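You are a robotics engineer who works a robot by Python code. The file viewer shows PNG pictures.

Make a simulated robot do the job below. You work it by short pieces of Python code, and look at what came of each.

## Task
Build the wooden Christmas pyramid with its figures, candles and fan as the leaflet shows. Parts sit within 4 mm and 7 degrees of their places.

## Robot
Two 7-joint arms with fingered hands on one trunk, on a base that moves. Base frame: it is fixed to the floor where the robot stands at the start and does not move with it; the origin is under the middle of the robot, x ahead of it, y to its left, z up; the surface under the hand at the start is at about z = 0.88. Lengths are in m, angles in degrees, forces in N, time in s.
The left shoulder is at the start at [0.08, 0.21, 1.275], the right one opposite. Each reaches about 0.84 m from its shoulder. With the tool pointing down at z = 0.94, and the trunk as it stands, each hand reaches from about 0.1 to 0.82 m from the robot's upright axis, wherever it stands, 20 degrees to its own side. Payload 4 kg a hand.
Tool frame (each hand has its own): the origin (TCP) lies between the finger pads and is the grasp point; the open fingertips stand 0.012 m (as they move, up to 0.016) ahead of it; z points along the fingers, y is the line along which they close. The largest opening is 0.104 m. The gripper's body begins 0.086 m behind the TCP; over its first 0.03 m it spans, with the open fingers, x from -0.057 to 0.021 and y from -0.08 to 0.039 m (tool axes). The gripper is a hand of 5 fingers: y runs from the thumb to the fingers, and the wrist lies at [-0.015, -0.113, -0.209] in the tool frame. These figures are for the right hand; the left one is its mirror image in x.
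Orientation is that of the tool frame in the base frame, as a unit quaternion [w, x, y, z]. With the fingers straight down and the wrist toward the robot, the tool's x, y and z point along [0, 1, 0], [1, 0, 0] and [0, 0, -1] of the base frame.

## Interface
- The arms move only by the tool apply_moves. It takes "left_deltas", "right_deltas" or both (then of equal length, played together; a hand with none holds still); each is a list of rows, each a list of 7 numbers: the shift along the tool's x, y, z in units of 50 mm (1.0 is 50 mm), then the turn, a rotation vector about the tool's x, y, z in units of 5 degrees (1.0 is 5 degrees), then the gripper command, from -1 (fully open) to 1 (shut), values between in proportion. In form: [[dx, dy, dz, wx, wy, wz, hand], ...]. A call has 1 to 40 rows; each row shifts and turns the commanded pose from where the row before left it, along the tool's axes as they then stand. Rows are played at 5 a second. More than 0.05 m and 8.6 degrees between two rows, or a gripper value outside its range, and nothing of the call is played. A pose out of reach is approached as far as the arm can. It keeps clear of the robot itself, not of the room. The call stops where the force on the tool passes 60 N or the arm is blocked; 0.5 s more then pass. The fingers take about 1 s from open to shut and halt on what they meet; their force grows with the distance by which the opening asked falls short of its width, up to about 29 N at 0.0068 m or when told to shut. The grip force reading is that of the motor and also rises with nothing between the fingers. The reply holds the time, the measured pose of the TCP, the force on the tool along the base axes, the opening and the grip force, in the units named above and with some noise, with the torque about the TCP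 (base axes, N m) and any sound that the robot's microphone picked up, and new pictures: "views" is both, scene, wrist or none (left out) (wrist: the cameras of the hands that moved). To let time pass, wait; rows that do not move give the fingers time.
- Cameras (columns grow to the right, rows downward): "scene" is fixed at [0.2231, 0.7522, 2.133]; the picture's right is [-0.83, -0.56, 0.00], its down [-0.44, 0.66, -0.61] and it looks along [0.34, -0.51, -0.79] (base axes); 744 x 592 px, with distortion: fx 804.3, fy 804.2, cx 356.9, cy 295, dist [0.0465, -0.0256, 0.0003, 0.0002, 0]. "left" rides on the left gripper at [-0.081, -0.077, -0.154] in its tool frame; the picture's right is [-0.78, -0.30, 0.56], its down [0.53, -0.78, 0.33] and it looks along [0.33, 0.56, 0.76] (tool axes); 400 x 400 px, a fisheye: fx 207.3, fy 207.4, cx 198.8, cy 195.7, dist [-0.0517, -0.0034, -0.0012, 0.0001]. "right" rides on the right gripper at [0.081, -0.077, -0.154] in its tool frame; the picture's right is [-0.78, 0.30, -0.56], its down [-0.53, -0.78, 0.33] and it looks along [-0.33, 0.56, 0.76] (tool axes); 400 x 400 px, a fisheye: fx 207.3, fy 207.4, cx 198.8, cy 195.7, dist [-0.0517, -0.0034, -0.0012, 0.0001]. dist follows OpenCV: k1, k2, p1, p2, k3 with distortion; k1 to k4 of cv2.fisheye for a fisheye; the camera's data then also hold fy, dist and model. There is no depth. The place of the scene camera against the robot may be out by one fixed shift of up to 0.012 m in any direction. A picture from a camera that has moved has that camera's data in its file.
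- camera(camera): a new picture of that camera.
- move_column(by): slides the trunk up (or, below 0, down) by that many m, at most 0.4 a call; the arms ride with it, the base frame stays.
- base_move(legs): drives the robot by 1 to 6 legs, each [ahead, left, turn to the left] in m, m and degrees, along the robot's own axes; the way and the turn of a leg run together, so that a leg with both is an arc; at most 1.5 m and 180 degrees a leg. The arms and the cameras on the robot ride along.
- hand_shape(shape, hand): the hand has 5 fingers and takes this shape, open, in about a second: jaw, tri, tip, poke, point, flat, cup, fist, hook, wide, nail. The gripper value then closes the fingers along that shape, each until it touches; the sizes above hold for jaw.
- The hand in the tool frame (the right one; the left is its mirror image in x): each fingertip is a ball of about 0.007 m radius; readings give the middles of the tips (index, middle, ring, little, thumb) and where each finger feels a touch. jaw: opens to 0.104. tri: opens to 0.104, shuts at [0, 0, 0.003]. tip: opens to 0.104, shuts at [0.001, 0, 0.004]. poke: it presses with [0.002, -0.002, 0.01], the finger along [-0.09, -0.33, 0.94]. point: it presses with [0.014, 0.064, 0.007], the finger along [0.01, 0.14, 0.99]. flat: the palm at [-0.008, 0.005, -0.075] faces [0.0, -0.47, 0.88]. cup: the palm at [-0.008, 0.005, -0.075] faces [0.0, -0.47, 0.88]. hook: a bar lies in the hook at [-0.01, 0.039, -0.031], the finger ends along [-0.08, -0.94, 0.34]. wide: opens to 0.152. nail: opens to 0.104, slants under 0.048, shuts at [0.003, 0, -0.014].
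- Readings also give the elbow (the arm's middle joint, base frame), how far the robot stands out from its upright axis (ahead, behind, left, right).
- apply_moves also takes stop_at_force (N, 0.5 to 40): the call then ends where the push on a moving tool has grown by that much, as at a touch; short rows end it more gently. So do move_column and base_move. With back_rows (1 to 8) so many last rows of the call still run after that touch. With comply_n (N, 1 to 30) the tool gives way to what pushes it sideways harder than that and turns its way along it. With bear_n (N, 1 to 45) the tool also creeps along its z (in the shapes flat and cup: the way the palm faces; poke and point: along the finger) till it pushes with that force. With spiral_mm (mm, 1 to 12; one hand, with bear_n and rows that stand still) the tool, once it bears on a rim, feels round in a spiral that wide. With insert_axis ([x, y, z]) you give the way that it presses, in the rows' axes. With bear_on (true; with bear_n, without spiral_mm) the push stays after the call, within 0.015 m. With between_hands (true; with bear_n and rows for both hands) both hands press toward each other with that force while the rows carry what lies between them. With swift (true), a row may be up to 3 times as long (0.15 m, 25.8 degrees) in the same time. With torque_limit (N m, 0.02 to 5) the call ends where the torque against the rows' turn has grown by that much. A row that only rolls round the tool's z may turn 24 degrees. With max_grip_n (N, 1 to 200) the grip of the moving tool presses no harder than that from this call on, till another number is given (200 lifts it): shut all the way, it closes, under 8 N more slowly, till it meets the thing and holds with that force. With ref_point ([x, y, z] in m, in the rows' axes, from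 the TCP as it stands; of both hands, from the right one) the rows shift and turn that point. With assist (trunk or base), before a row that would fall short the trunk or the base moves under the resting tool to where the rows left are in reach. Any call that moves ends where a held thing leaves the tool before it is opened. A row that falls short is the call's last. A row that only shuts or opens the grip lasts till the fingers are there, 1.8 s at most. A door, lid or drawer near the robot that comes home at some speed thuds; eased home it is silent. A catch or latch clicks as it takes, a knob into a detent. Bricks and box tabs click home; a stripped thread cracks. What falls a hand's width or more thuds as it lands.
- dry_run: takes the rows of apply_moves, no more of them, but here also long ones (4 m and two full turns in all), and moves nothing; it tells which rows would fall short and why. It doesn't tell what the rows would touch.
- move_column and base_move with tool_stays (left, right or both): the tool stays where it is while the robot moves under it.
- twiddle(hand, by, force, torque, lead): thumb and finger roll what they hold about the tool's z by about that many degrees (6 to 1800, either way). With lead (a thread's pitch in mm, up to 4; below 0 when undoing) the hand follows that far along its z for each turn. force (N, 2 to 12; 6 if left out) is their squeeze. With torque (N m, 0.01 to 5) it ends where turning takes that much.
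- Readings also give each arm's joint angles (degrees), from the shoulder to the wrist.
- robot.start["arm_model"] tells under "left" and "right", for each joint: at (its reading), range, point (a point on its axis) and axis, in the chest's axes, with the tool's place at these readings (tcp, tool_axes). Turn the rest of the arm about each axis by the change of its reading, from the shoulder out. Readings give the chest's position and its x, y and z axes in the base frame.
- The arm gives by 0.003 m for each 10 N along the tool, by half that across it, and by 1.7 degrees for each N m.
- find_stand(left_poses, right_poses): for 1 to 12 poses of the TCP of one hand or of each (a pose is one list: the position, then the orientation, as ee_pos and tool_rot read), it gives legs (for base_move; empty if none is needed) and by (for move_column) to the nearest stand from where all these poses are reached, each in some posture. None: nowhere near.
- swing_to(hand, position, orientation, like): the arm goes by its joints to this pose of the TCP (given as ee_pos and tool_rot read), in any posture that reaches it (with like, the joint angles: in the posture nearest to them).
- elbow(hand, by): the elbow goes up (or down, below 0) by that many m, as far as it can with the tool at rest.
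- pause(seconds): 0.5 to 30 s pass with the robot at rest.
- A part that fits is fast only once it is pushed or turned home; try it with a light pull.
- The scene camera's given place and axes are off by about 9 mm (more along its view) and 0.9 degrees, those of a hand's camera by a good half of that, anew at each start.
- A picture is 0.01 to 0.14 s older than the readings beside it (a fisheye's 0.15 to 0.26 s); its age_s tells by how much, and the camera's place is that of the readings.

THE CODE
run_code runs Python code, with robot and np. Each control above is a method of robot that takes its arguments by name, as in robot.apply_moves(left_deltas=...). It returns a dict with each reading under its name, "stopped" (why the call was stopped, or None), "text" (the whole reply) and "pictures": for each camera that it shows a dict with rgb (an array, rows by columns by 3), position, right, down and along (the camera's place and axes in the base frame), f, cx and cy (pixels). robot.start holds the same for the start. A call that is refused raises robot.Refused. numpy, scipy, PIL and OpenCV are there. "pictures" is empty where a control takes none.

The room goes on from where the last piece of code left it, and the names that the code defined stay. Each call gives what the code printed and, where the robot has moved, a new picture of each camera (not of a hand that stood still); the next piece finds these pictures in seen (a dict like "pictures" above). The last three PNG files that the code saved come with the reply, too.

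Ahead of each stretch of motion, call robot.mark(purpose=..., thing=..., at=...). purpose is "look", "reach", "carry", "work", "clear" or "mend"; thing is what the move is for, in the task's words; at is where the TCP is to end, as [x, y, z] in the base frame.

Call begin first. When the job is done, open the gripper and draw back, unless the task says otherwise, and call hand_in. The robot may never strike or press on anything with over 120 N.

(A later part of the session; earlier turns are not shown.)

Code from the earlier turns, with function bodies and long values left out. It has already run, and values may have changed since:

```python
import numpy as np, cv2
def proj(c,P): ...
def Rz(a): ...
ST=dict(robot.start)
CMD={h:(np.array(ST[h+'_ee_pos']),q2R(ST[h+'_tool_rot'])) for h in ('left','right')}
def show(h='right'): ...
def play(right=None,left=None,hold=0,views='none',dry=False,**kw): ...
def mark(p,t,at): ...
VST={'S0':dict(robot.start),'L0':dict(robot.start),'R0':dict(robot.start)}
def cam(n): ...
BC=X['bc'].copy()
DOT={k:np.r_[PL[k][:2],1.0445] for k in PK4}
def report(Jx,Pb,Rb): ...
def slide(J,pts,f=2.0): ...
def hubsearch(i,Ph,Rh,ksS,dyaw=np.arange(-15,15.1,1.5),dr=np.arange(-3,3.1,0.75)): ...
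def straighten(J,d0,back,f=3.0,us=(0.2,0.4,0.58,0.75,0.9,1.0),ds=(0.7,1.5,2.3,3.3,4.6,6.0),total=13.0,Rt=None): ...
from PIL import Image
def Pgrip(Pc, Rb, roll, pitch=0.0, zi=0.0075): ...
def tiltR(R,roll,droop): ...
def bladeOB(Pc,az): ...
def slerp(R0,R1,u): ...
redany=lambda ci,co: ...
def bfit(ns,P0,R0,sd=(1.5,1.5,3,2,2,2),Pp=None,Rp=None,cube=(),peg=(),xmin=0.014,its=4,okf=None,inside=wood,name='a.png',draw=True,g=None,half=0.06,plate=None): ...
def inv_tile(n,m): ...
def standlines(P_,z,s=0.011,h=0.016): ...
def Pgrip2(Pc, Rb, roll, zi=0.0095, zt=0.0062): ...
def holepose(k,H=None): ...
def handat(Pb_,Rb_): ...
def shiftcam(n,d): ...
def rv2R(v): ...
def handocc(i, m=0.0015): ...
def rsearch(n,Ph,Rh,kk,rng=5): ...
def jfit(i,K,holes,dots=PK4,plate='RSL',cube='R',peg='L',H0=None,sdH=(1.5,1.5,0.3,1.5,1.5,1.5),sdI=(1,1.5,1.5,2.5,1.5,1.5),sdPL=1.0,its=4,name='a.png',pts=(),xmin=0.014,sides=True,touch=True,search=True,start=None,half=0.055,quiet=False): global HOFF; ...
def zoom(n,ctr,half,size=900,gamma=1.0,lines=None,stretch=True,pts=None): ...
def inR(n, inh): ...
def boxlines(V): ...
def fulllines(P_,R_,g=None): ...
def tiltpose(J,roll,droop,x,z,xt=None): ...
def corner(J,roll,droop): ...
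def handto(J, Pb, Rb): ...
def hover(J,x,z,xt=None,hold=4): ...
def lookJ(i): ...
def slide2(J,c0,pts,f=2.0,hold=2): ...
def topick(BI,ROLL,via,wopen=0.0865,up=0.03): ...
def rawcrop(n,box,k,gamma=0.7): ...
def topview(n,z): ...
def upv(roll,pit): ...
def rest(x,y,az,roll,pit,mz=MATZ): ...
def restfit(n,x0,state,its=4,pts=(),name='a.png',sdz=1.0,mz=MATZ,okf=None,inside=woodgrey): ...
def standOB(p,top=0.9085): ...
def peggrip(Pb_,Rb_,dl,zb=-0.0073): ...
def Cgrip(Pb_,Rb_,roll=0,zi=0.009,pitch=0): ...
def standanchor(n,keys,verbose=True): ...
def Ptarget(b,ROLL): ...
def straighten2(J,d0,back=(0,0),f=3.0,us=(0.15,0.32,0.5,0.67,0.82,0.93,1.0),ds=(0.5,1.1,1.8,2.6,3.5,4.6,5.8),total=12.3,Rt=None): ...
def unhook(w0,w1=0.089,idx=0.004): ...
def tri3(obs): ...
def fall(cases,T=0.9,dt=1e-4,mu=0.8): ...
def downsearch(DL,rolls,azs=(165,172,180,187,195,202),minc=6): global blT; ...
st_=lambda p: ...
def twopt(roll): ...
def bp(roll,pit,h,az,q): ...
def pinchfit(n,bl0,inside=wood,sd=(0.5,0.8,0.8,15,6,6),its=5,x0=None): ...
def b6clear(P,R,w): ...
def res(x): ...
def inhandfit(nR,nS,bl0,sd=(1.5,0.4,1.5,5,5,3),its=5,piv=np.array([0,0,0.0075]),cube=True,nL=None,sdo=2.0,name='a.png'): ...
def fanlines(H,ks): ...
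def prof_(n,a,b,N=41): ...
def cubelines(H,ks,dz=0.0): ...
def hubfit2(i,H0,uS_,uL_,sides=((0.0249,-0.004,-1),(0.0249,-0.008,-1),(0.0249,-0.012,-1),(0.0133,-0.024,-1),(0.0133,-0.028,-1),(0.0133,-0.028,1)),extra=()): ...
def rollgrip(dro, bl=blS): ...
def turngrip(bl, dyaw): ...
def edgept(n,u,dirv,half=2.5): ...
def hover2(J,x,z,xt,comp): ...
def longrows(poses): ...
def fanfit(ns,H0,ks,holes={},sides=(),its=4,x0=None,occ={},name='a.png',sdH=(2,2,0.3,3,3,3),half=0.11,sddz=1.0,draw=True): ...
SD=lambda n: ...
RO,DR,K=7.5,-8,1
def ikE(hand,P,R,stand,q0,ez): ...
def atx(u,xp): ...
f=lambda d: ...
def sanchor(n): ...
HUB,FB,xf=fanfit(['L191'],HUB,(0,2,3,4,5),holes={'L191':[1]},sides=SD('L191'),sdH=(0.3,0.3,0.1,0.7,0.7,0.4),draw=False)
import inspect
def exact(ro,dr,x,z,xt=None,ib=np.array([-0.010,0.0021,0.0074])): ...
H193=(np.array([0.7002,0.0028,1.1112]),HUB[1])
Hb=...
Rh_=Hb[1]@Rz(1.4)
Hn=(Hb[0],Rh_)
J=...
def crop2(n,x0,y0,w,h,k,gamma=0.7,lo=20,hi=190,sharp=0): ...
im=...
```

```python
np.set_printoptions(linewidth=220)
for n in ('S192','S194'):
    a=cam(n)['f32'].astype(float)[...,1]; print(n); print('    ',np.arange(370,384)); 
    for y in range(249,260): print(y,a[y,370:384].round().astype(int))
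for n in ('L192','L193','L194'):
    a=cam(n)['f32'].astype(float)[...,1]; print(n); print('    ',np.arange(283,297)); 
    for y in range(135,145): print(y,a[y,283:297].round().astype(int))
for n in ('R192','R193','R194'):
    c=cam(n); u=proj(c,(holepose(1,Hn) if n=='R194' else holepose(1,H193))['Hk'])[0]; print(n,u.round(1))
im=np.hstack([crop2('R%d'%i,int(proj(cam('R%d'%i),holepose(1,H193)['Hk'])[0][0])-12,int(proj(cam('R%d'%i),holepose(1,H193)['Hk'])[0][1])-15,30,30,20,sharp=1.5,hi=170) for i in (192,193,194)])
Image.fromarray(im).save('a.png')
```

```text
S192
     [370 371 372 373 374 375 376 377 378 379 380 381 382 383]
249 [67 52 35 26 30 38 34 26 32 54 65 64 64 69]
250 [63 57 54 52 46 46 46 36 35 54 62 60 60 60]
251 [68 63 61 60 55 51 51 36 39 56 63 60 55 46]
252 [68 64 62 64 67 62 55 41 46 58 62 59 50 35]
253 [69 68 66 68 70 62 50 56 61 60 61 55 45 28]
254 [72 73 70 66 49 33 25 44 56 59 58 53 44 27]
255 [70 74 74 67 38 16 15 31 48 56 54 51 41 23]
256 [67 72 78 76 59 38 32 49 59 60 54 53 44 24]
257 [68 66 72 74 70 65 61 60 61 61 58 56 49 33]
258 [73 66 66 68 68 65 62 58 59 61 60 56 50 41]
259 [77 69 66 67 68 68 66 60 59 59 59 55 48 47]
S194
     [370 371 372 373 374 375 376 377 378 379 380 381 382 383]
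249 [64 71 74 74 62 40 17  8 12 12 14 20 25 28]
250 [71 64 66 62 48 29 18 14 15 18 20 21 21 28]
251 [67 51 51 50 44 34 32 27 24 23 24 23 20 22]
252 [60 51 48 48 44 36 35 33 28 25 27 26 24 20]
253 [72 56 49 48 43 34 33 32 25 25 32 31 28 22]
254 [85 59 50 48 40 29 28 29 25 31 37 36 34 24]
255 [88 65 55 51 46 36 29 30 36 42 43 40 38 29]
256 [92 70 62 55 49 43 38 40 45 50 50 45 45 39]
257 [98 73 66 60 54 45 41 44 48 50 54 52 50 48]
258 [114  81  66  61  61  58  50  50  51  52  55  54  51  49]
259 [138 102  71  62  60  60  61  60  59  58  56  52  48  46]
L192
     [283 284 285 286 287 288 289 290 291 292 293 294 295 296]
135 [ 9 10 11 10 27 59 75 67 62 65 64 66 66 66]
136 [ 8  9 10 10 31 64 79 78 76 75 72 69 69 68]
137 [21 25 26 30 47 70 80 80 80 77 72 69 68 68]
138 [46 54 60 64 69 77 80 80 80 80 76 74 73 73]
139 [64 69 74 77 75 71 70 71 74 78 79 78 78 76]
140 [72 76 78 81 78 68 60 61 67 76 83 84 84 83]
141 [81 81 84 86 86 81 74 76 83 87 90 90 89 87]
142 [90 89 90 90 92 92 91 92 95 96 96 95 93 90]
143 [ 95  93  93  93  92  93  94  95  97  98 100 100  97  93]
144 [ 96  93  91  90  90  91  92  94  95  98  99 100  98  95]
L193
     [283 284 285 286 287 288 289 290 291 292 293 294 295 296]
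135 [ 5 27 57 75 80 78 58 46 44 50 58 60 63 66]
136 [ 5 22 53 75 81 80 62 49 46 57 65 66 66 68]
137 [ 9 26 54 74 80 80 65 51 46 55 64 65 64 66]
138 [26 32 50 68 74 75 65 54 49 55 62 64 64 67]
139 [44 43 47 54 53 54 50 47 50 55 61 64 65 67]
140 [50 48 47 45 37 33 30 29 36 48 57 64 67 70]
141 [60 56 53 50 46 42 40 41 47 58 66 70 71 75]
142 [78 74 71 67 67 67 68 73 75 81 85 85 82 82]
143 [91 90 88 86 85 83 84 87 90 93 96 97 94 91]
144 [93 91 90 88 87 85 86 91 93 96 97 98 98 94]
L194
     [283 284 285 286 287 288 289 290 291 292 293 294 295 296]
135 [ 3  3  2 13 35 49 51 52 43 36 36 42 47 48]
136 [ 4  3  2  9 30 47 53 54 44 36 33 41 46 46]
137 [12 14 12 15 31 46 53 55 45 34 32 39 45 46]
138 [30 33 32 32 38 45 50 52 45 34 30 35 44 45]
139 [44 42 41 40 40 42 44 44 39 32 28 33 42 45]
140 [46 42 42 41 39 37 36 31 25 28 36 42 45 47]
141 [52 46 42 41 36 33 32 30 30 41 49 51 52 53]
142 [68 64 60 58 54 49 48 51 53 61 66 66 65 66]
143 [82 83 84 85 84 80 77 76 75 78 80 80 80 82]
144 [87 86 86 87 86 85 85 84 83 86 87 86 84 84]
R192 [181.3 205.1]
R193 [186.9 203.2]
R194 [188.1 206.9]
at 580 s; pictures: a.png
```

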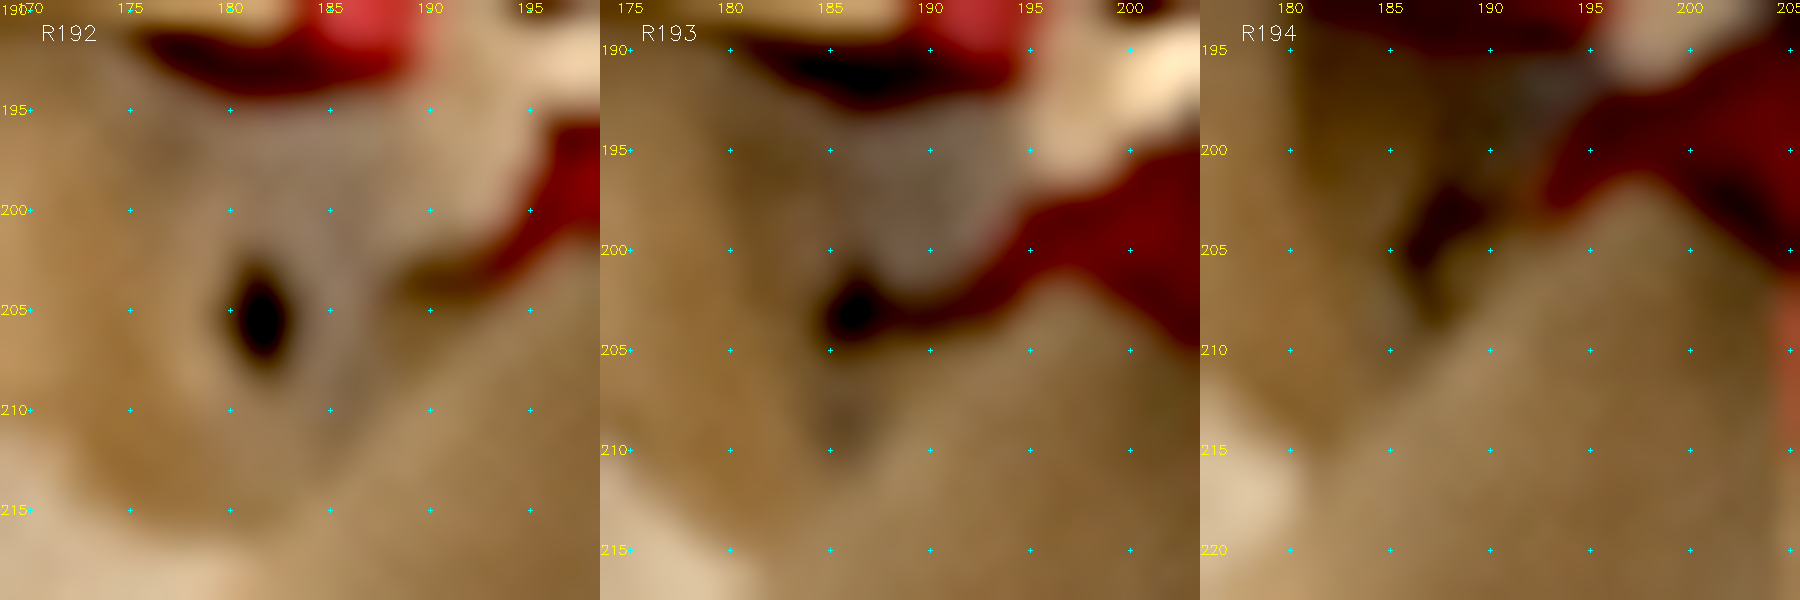

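```python
P,R=CMD['right']; d=np.array([-2.8,4.5,3.9])*1e-3
mark('mend','last fan blade',P+d)
ps=[(P+np.array(q)*1e-3,R,1.0) for q in ((-0.2,0.8,0.3),(-0.6,2.0,0.9),(-1.3,3.1,1.9),(-2.1,4.0,3.0),(-2.6,4.4,3.7),(-2.8,4.5,3.9))]
r=play(right=ps,hold=5); show('right')
lookJ(195)
HOFF=np.array([0.8,-0.7,-0.25])*1e-3
Ha,Ba,xa=fanfit(['L195','S195'],H193,[0,2,3,4,5],holes={},sides=SD('L195'),name='b.png')
J=jfit(195,K,{'R':[],'S':[],'L':[]},dots=('p_nl','p_fr'),plate='RL',cube='L',peg='L',clean=[('R190','pc')],H0=(Ha[0],Ha[1]),sdPL=0.05,touch=False,sdH=(0.3,0.3,0.15,0.7,0.7,0.4),search=False)
print(corner(J,RO,DR))
im=np.vstack([np.hstack([crop2('L%d'%i,276,112,30,35,20,sharp=1.5,hi=170) for i in (192,193,195)]),np.hstack([crop2('S%d'%i,366,243,20,18,30,sharp=1.2,hi=170) for i in (192,193,195)]),np.hstack([crop2('R%d'%i,int(proj(cam('R%d'%i),holepose(1,H193)['Hk'])[0][0])-12,int(proj(cam('R%d'%i),holepose(1,H193)['Hk'])[0][1])-10,30,20,20,sharp=1.5,hi=170) for i in (192,193,195)])])
Image.fromarray(im).save('c.png')
```

```text
t 581.9 right P [0.6997 0.0499 1.1376] err mm [0.2 0.4 0.4] rot err [0.07 0.03 0.03] F [0.1, 0.4, 0.2] T [-0.02, 0.0, 0.02] w 0.0689 gf 9.2 stopped None
fine right [0.699  0.0499 1.1373] vs cmd mm [-0.6  0.4  0.1] deg [ 0.08 -0.03 -0.01]
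hub [0.7    0.0029 1.1114] yaw 15.7 tilt [-2.  -3.2] sd [0.2 0.3 0.3 1.  0.7 0.7]
 k 0 dz,roll,droop,yaw [ 1.5 -3.   2.8  1. ] sd [0.6 1.2 0.8 1.2] az 16.7 [14, 7, 8, 2]
 k 2 dz,roll,droop,yaw [ 1.1 -1.4  1.3  0.2] sd [1.2 1.4 1.1 0.9] az 135.8 [8, 1, 19, 0]
 k 3 dz,roll,droop,yaw [1.1 0.4 0.6 0.3] sd [0.6 1.1 0.9 1. ] az 195.9 [18, 1, 22, 0]
 k 4 dz,roll,droop,yaw [-0.2 -3.2  0.   1.4] sd [0.6 1.5 1.1 0.9] az 257.2 [9, 1, 25, 5]
 k 5 dz,roll,droop,yaw [ 0.3 -0.   2.  -0. ] sd [0.5 1.2 1.2 2.5] az 315.9 [0, 1, 0, 0]
pts [('Rd', -0.5, 0.4), ('Rd', 0.7, -0.4)]
edges [('Rp', 32, 0.8), ('Lp', 17, 1.1), ('Lc', 8, 0.4), ('Lg', 4, 0.6), ('Rc', 11, 0.6)] rest []
hub [0.6998 0.0028 1.1114] yaw 15.7 tilt [-2.7 -3.5] hand off [ 0.9 -0.2 -0.4 -0.1 -0.2 -0.1] in hand [ 0.2 -0.5 -0.9  0.8 -0.6 -0.6] frame [-0.1 -0. ] peg 11.0 grow [ 0.14 -0.   -0.01 -0.11  0.08  0.12]
tip-hole [2.54 3.08 1.64] sd [0.85 0.83 0.47] roll,droop,yaw [10.3 -8.6  0.7] sd [1.2 0.3 0.4]
[2.9031 3.3945 0.8277]
at 582 s; pictures: scene, right, b.png, a.png, c.png
```

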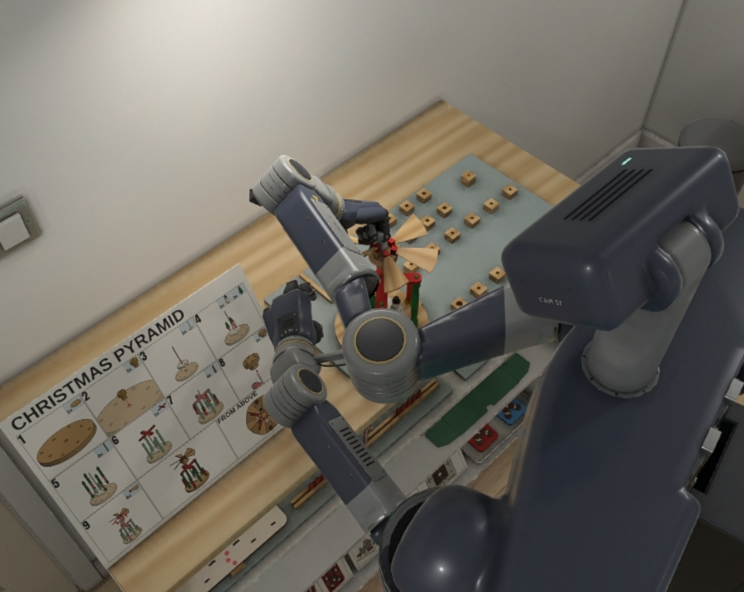

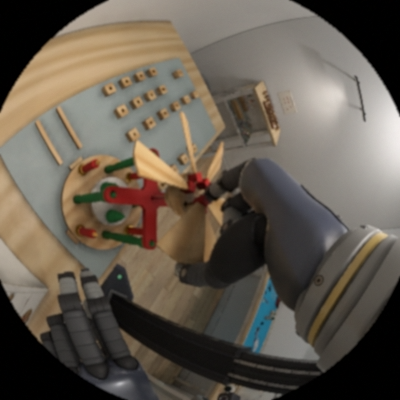

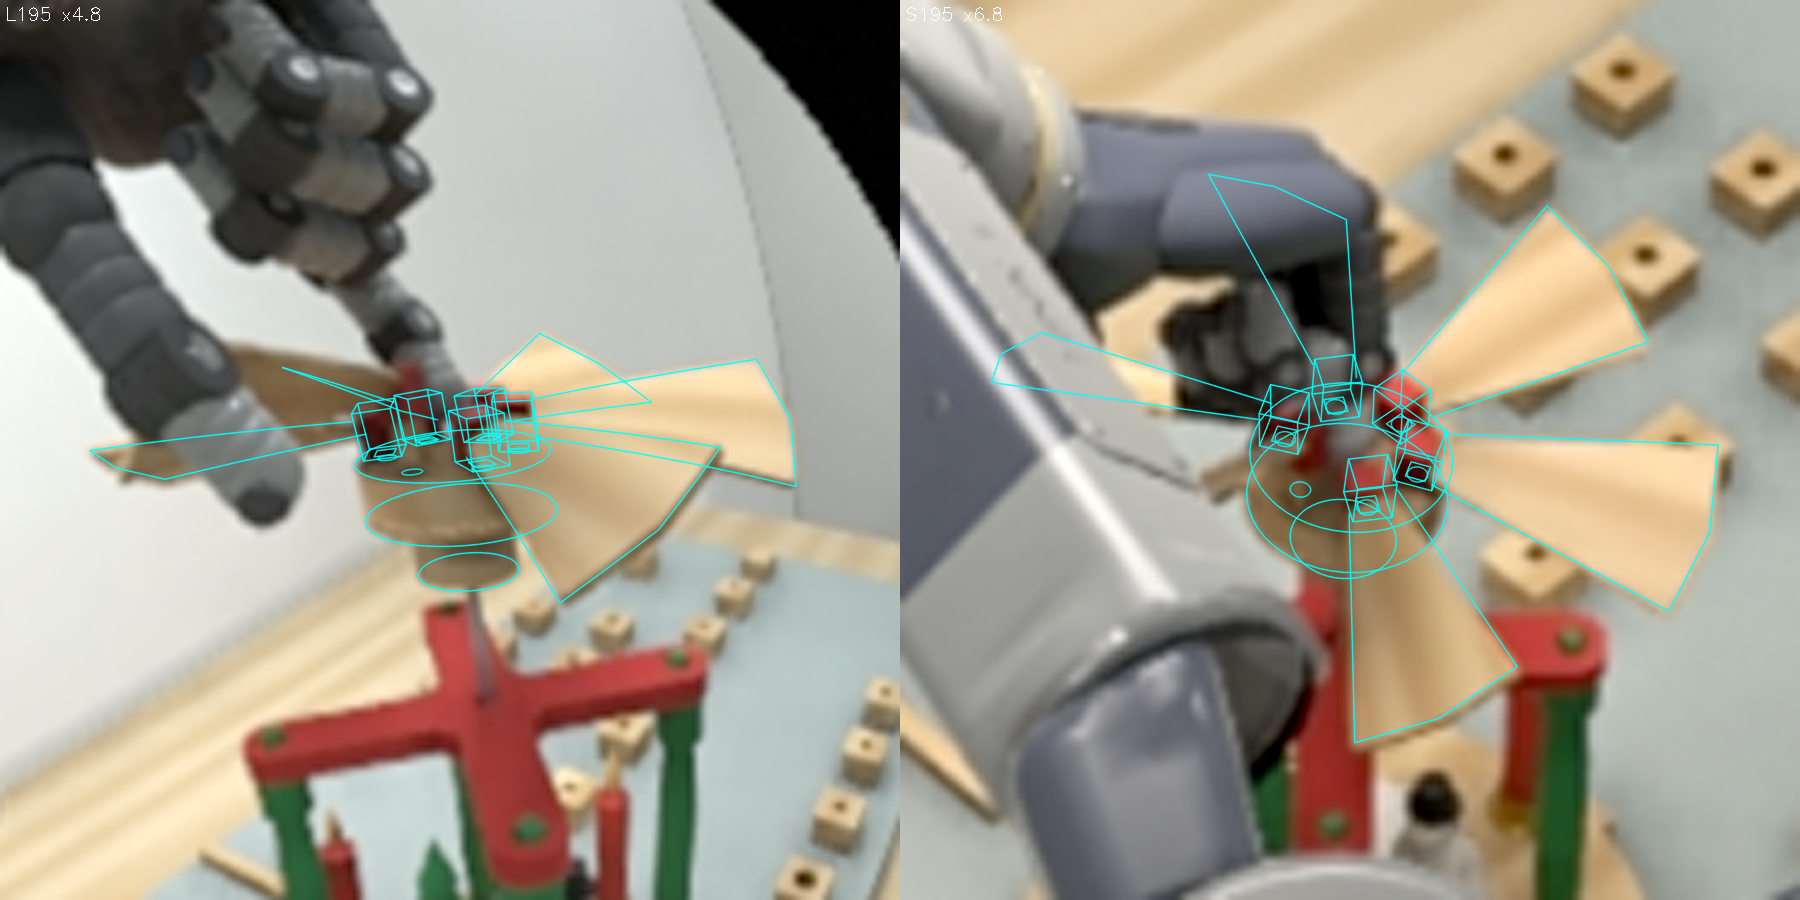

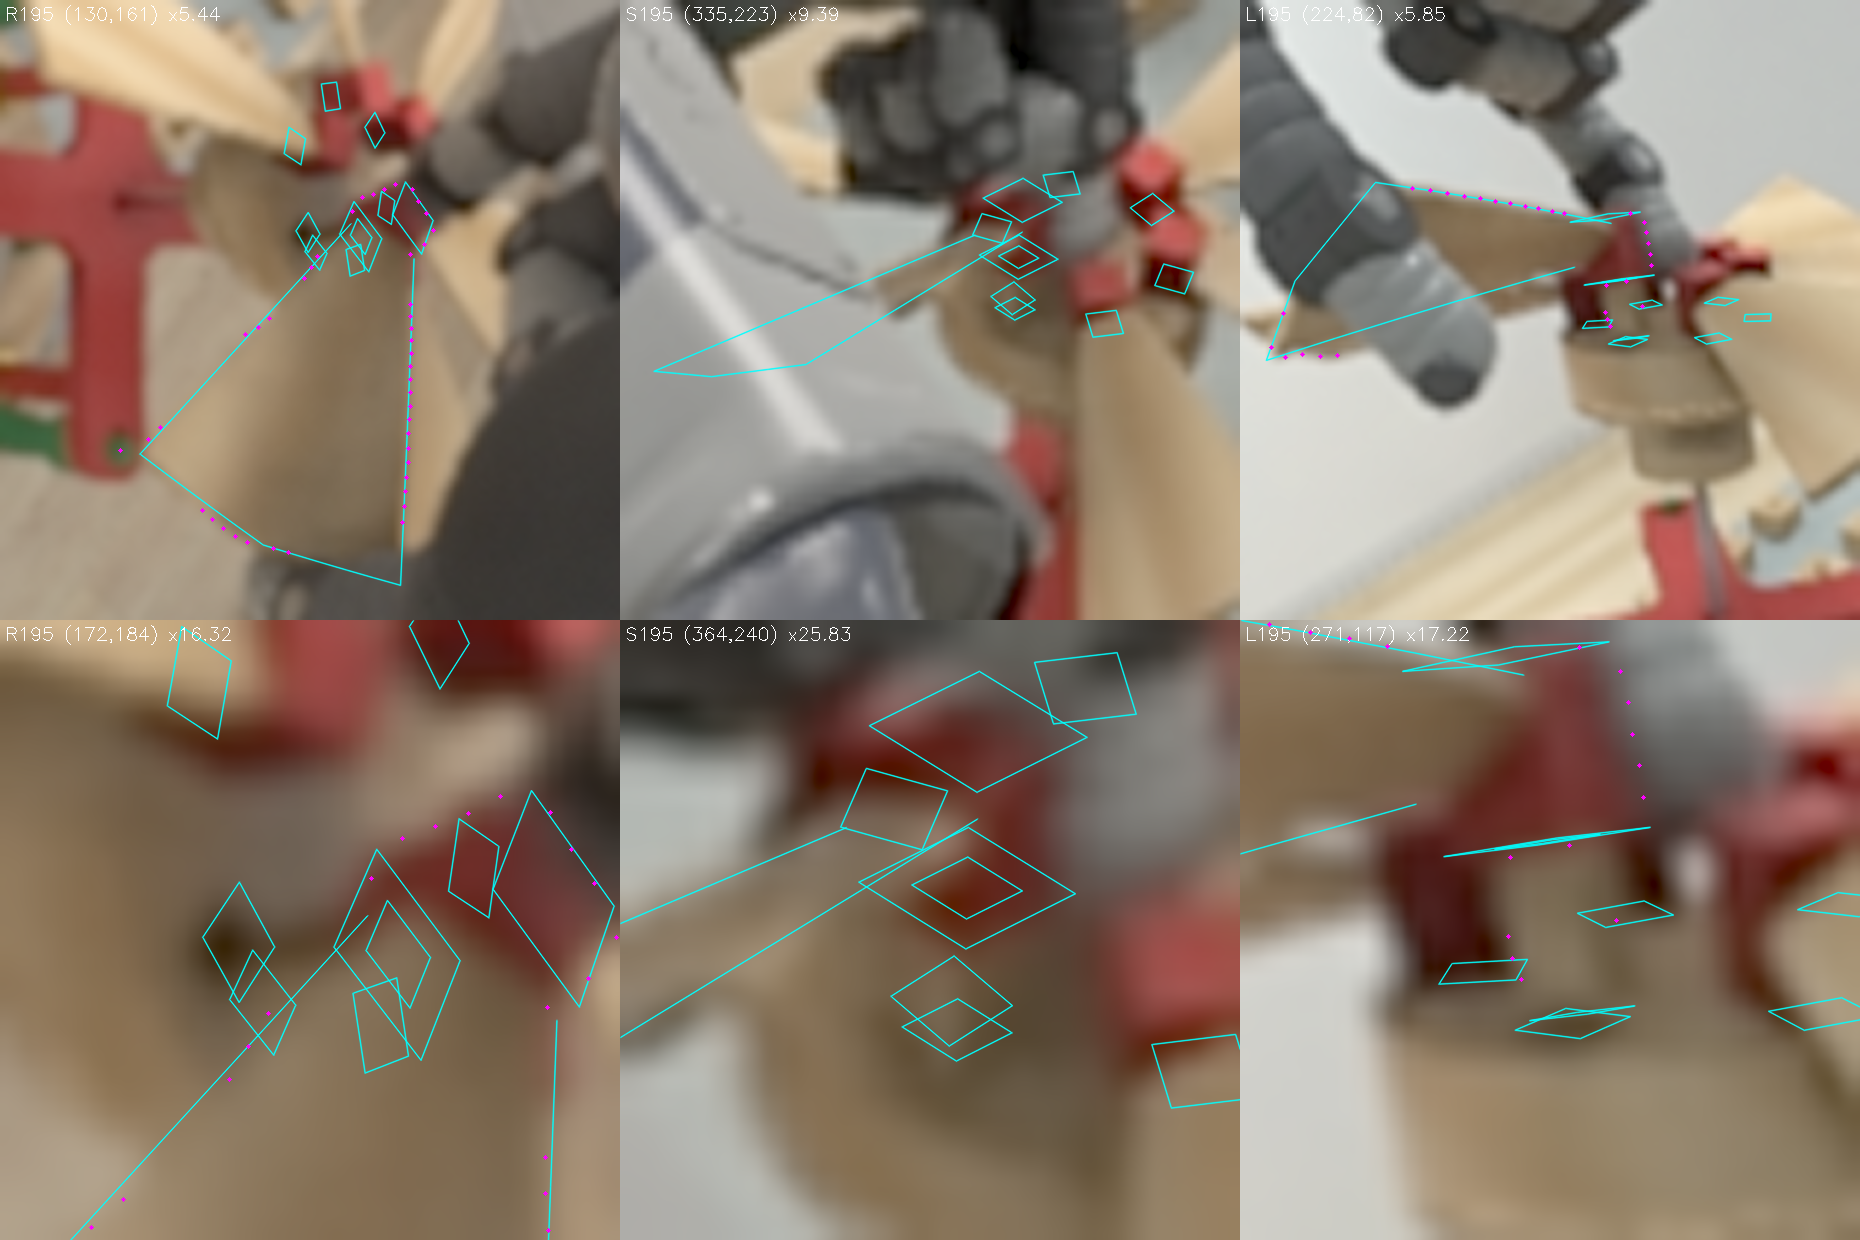

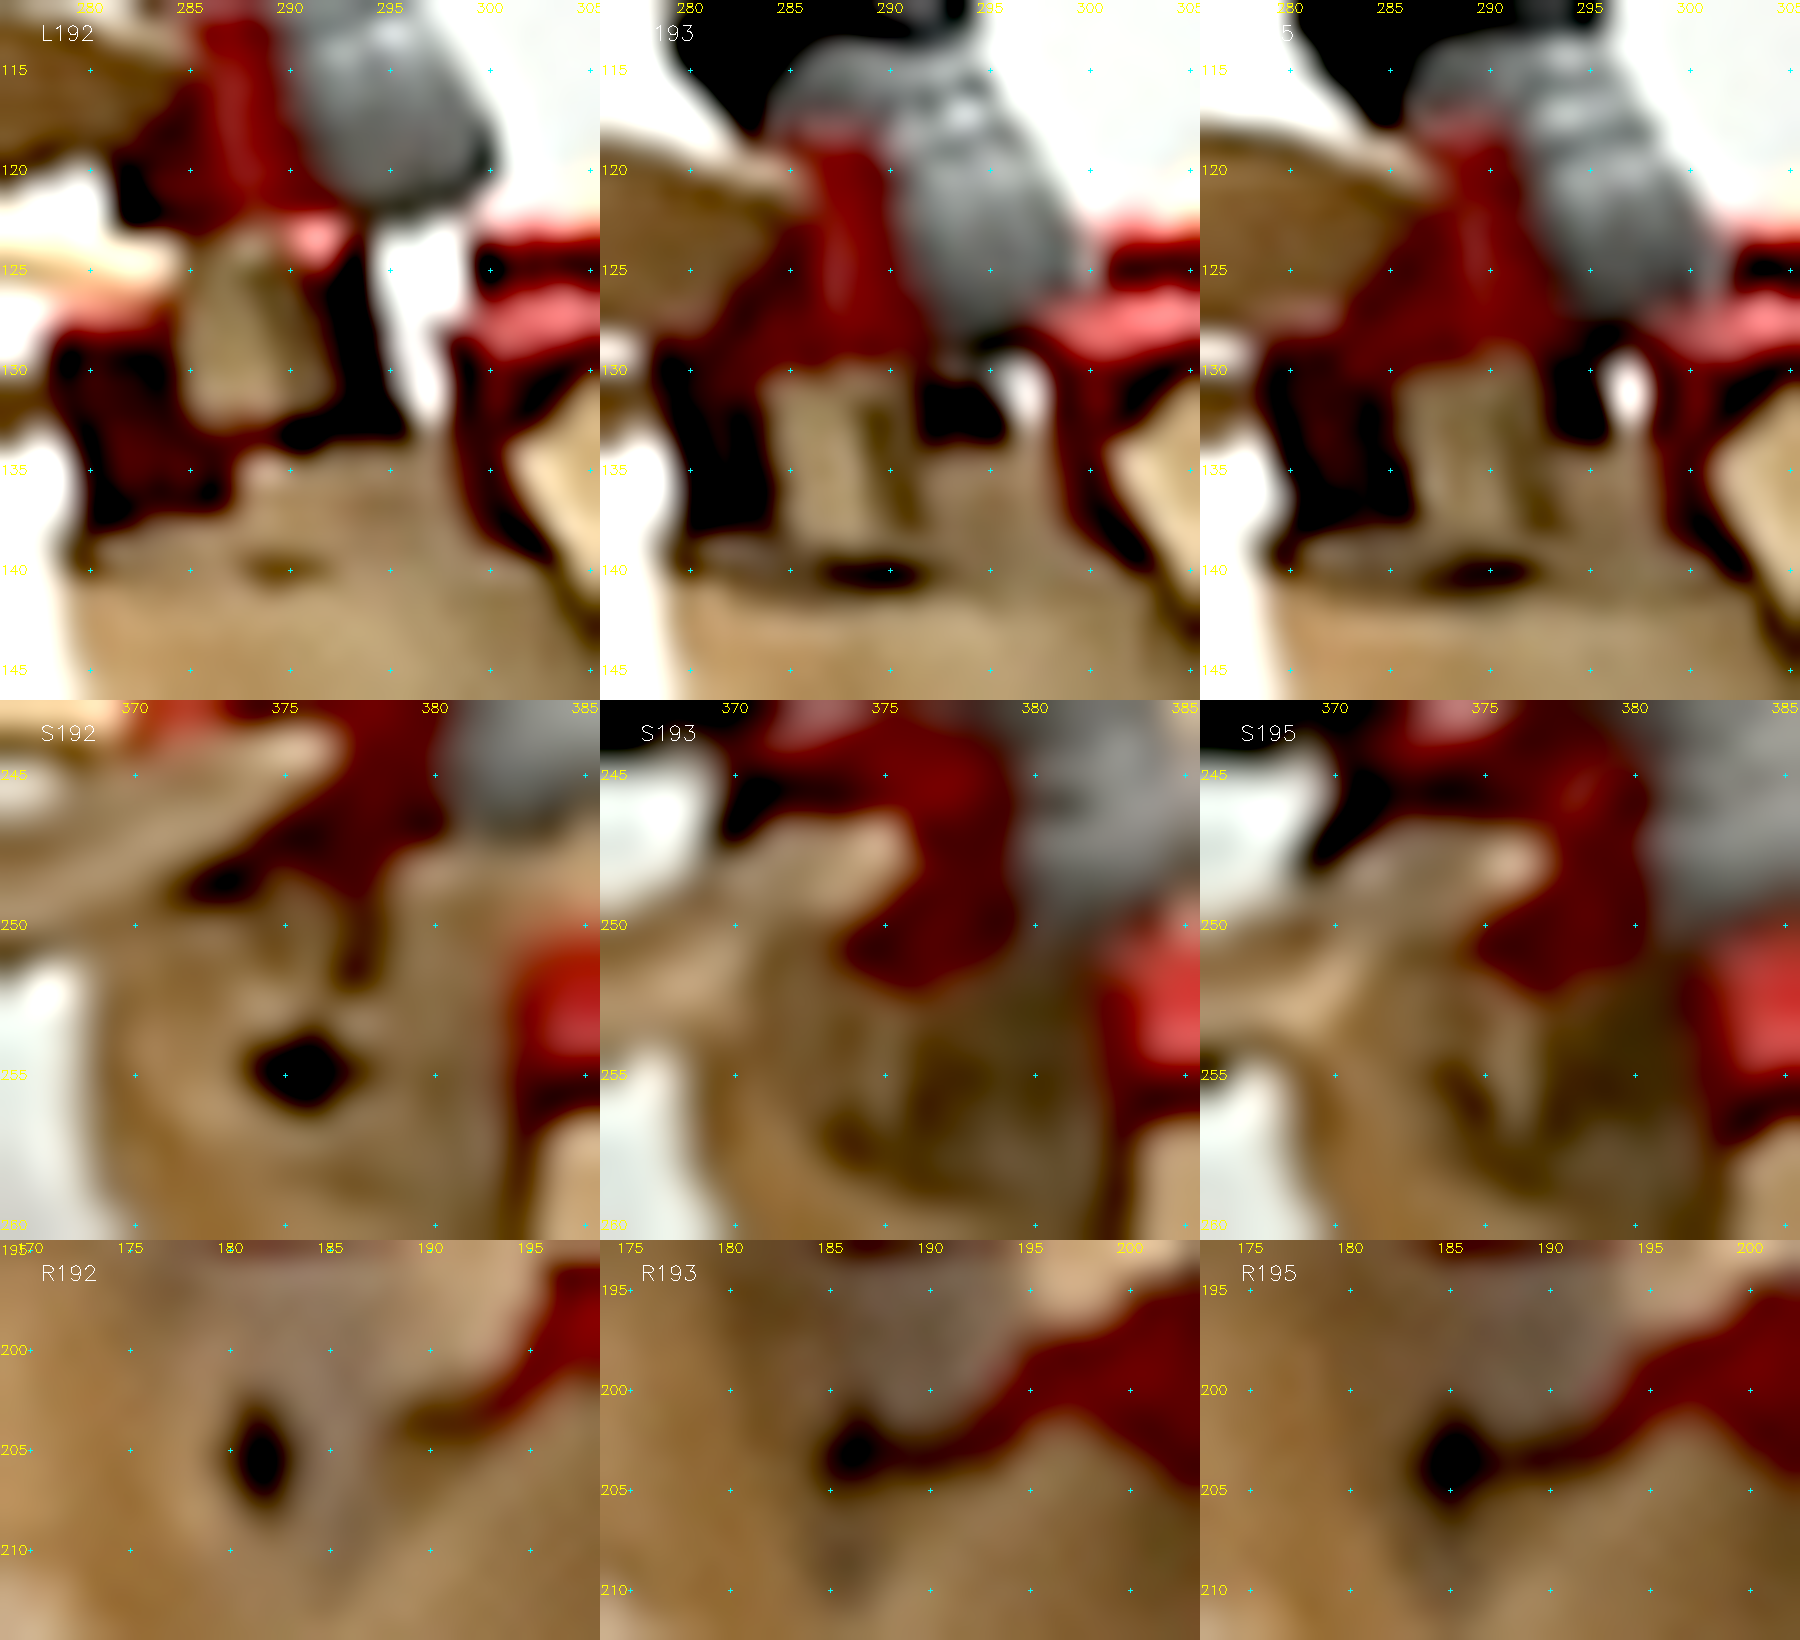

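```python
mark('carry','last fan blade',CMD['right'][0]-[0,0,0.014])
J195=J
c0=np.array([2.4,2.8,1.9])
r=slide2(J,c0,[(2.3,2.6,1.3),(2.2,2.3,0.4),(2.1,2.1,-0.4),(2.0,2.0,-0.9)],hold=3)
print(r['stopped'],ST['right_mean force'],ST['right_touch'])
lookJ(196)
Ha6,Ba,xa=fanfit(['L196','S196'],Ha,[0,2,3,4,5],holes={},sides=SD('L196'),name='b.png')
J=jfit(196,K,{'R':[],'S':[],'L':[]},dots=('p_nl','p_fr'),plate='R',cube='L',peg='L',clean=[('R190','pc')],H0=Ha6,sdPL=0.05,touch=False,sdH=(0.3,0.3,0.15,0.7,0.7,0.4),search=False,name=None)
print(corner(J,RO,DR))
def trio(ids,name='c.png'):
    im=np.vstack([np.hstack([crop2('L%d'%i,276,112,30,35,20,sharp=1.5,hi=170) for i in ids]),np.hstack([crop2('S%d'%i,366,243,20,18,30,sharp=1.2,hi=170) for i in ids]),np.hstack([crop2('R%d'%i,int(proj(cam('R%d'%i),holepose(1,H193)['Hk'])[0][0])-12,int(proj(cam('R%d'%i),holepose(1,H193)['Hk'])[0][1])-10,30,20,20,sharp=1.5,hi=170) for i in ids])])
    Image.fromarray(im).save(name)
trio((194,195,196))
```

```text
t 583.8 right P [0.7005 0.0491 1.1365] err mm [ 0.7 -0.4  2. ] rot err [-0.01  0.06  0.04] F [-0.7, 0.3, 0.2] T [0.01, 0.01, -0.01] w 0.0669 gf 9.3 stopped None
None [0.14, -0.03, -0.09] [[0.0012, 0.0373, -0.0011], None, None, None, [0.0001, -0.0364, -0.0182]]
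fine right [0.6997 0.0491 1.1365] vs cmd mm [-0.1 -0.3  2. ] deg [0.01 0.   0.  ]
hub [0.6999 0.0029 1.1115] yaw 15.1 tilt [-2.2 -2.5] sd [0.2 0.3 0.3 0.9 0.7 0.7]
 k 0 dz,roll,droop,yaw [ 0.4 -2.3  2.4  1.3] sd [0.5 1.1 0.7 1.2] az 16.4 [12, 8, 7, 2]
 k 2 dz,roll,droop,yaw [ 1.  -2.9  1.1  0.8] sd [0.9 1.5 1.  0.9] az 135.8 [11, 2, 19, 1]
 k 3 dz,roll,droop,yaw [ 1.4 -0.1  0.9  0.9] sd [0.6 1.  0.9 1. ] az 196.0 [18, 1, 23, 0]
 k 4 dz,roll,droop,yaw [-0.3 -3.2  0.8  2.2] sd [0.6 1.4 0.9 0.9] az 257.4 [9, 1, 25, 7]
 k 5 dz,roll,droop,yaw [ 0.6 -2.4  1.5 -7.7] sd [1.  2.  1.  2.2] az 307.5 [5, 2, 1, 0]
pts [('Rd', -0.6, 0.9), ('Rd', 1.0, -1.3)]
edges [('Rp', 38, 1.0), ('Lc', 9, 0.2), ('Lg', 6, 0.8), ('Rc', 9, 0.8)] rest []
hub [0.6998 0.0028 1.1115] yaw 15.1 tilt [-3.  -2.8] hand off [ 0.   0.2 -2.  -0.3 -0.2 -0.2] in hand [-0.3 -0.  -0.1  3.4  0.1 -1. ] frame [-0.5  0.2] peg 11.0 grow [ 0.04 -0.   -0.   -0.12  0.06  0.36]
tip-hole [1.14 4.22 0.48] sd [1.09 0.97 0.51] roll,droop,yaw [13.3 -8.2  1. ] sd [1.6 0.5 0.4]
[ 1.5267  4.5635 -0.4513]
at 584 s; pictures: scene, b.png, c.png
```

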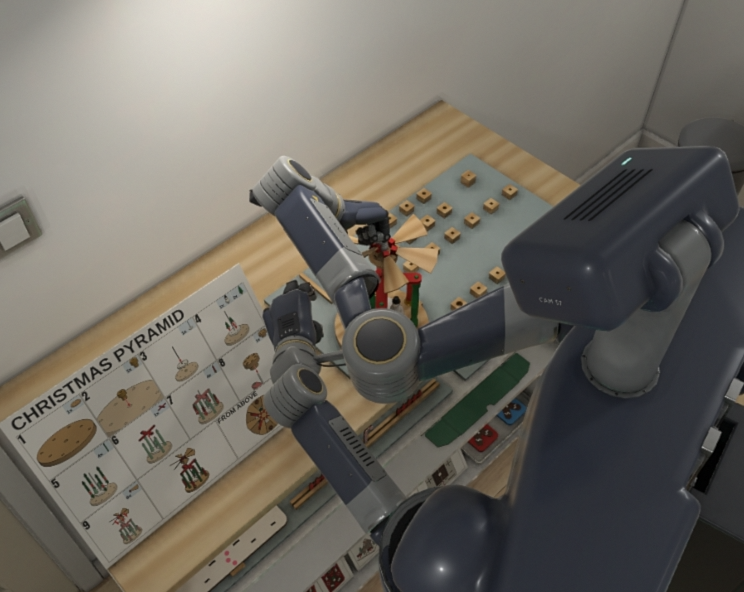

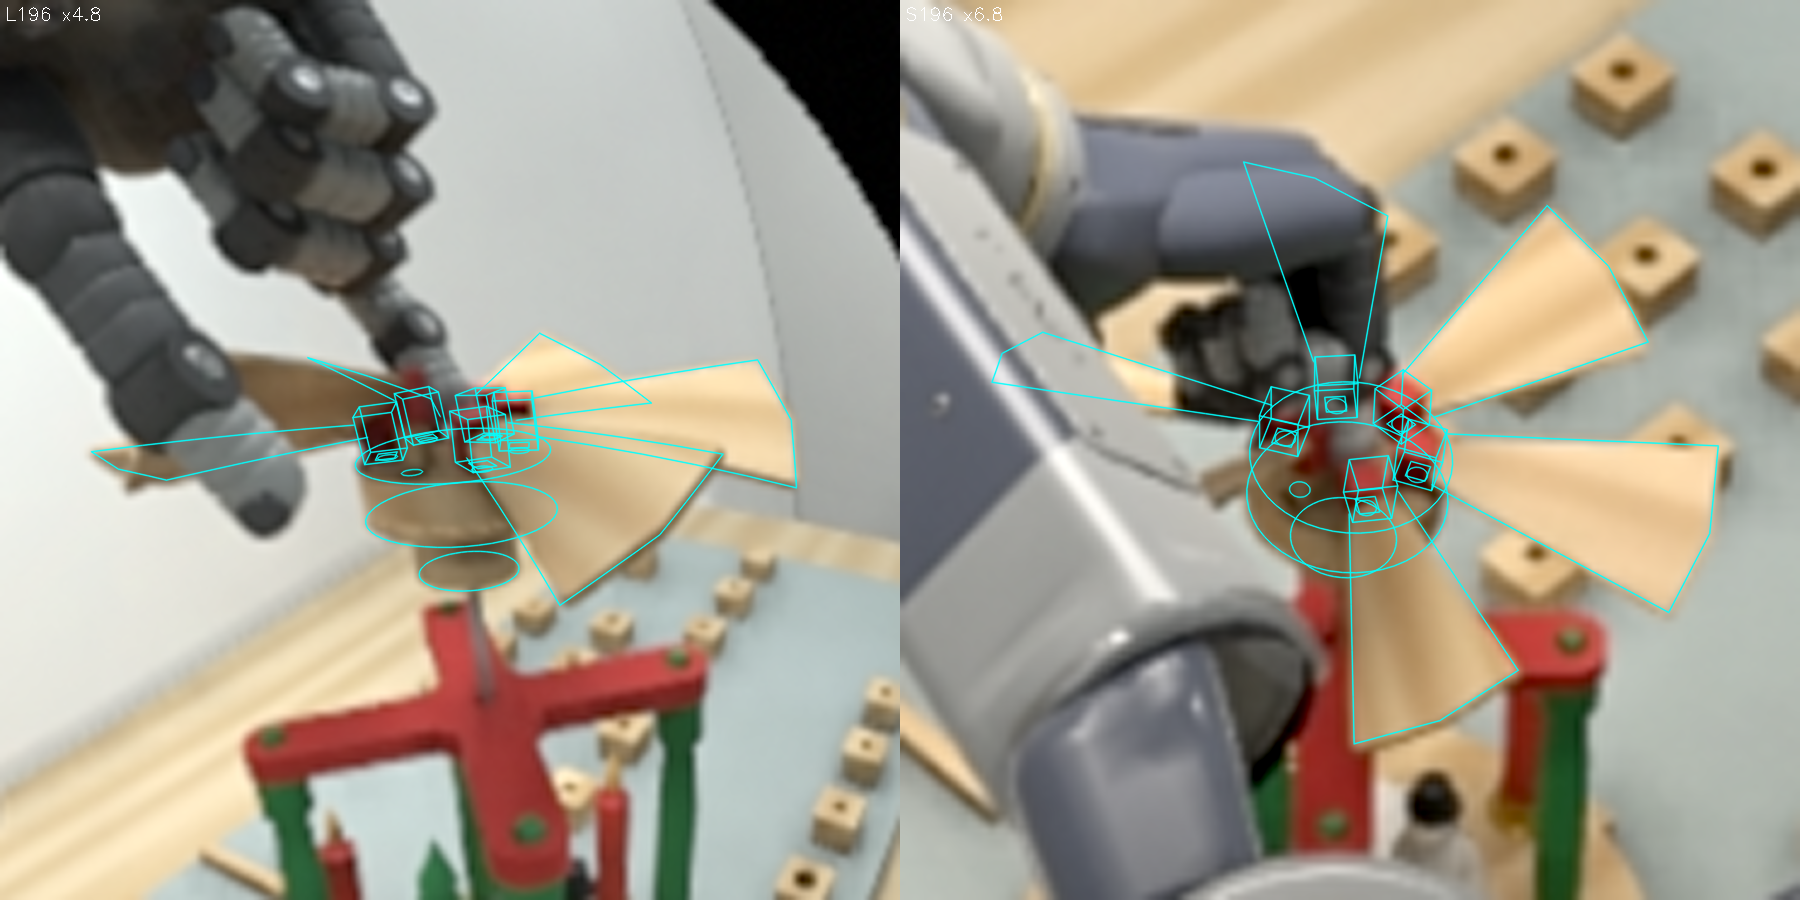

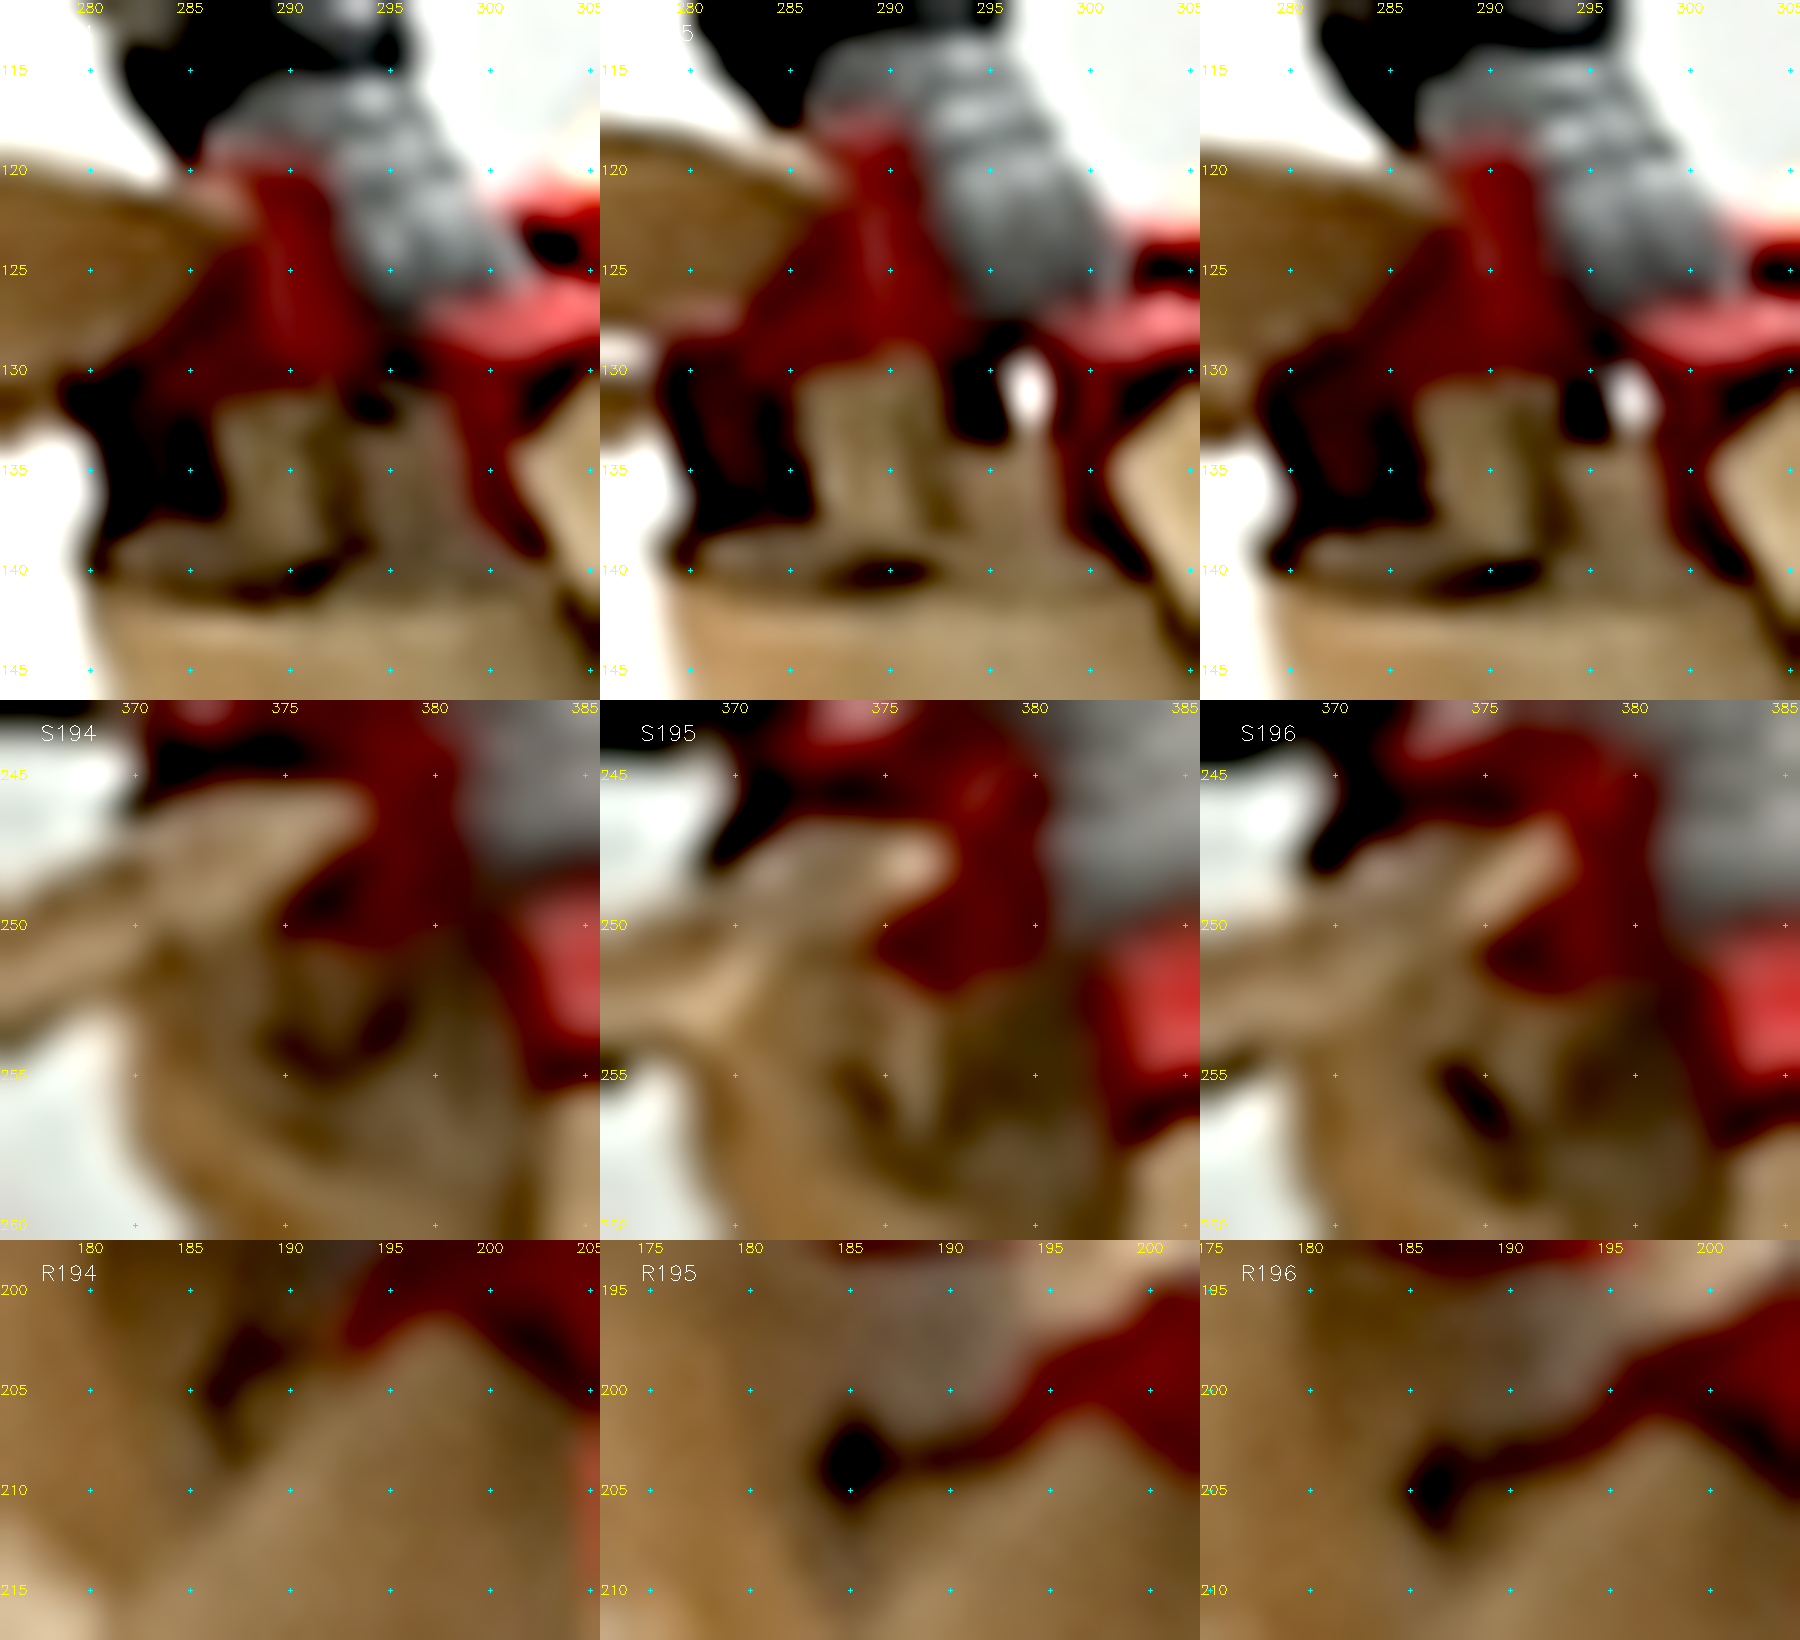

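```python
def diffim(a,b,x0,y0,w,h,k,g=4):
    A=cam(a)['f32'].astype(np.float32); B=cam(b)['f32'].astype(np.float32); B=B*A[y0:y0+h,x0:x0+w].mean()/B[y0:y0+h,x0:x0+w].mean()
    d=np.clip(128+g*(B-A)[y0:y0+h,x0:x0+w].mean(2),0,255).astype(np.uint8); d=cv2.resize(d,(w*k,h*k),interpolation=cv2.INTER_CUBIC)
    o=cv2.resize(np.clip(B[y0:y0+h,x0:x0+w],0,255).astype(np.uint8),(w*k,h*k),interpolation=cv2.INTER_CUBIC)
    return np.hstack([np.dstack([d]*3),o])
im=np.vstack([diffim('L195','L196',210,95,180,130,5),diffim('S195','S196',320,195,150,110,6)])
Image.fromarray(im).save('a.png')
for n in ('L195','L196'): print(n,cam(n)['position'].round(4), VST['R'+n[1:]]['chest position'],VST['R'+n[1:]]['right_joint angles'],VST['R'+n[1:]]['right_fingertips'][0],VST['R'+n[1:]]['right_fingertips'][4])
```

```text
L195 [0.6024 0.2181 1.1801] [0.2306, 0.2892, 1.3574] [-43.8, 83.3, 83.5, 70.4, -121.5, -96.1, 53.5] [0.001, 0.0414, 0.0056] [-0.0003, -0.0363, 0.0037]
L196 [0.6024 0.2181 1.1801] [0.2306, 0.2892, 1.3574] [-43.7, 83.1, 83.6, 70.3, -121.3, -96.0, 53.6] [0.0004, 0.041, 0.0047] [-0.0012, -0.0363, 0.0027]
at 584 s; pictures: a.png
```

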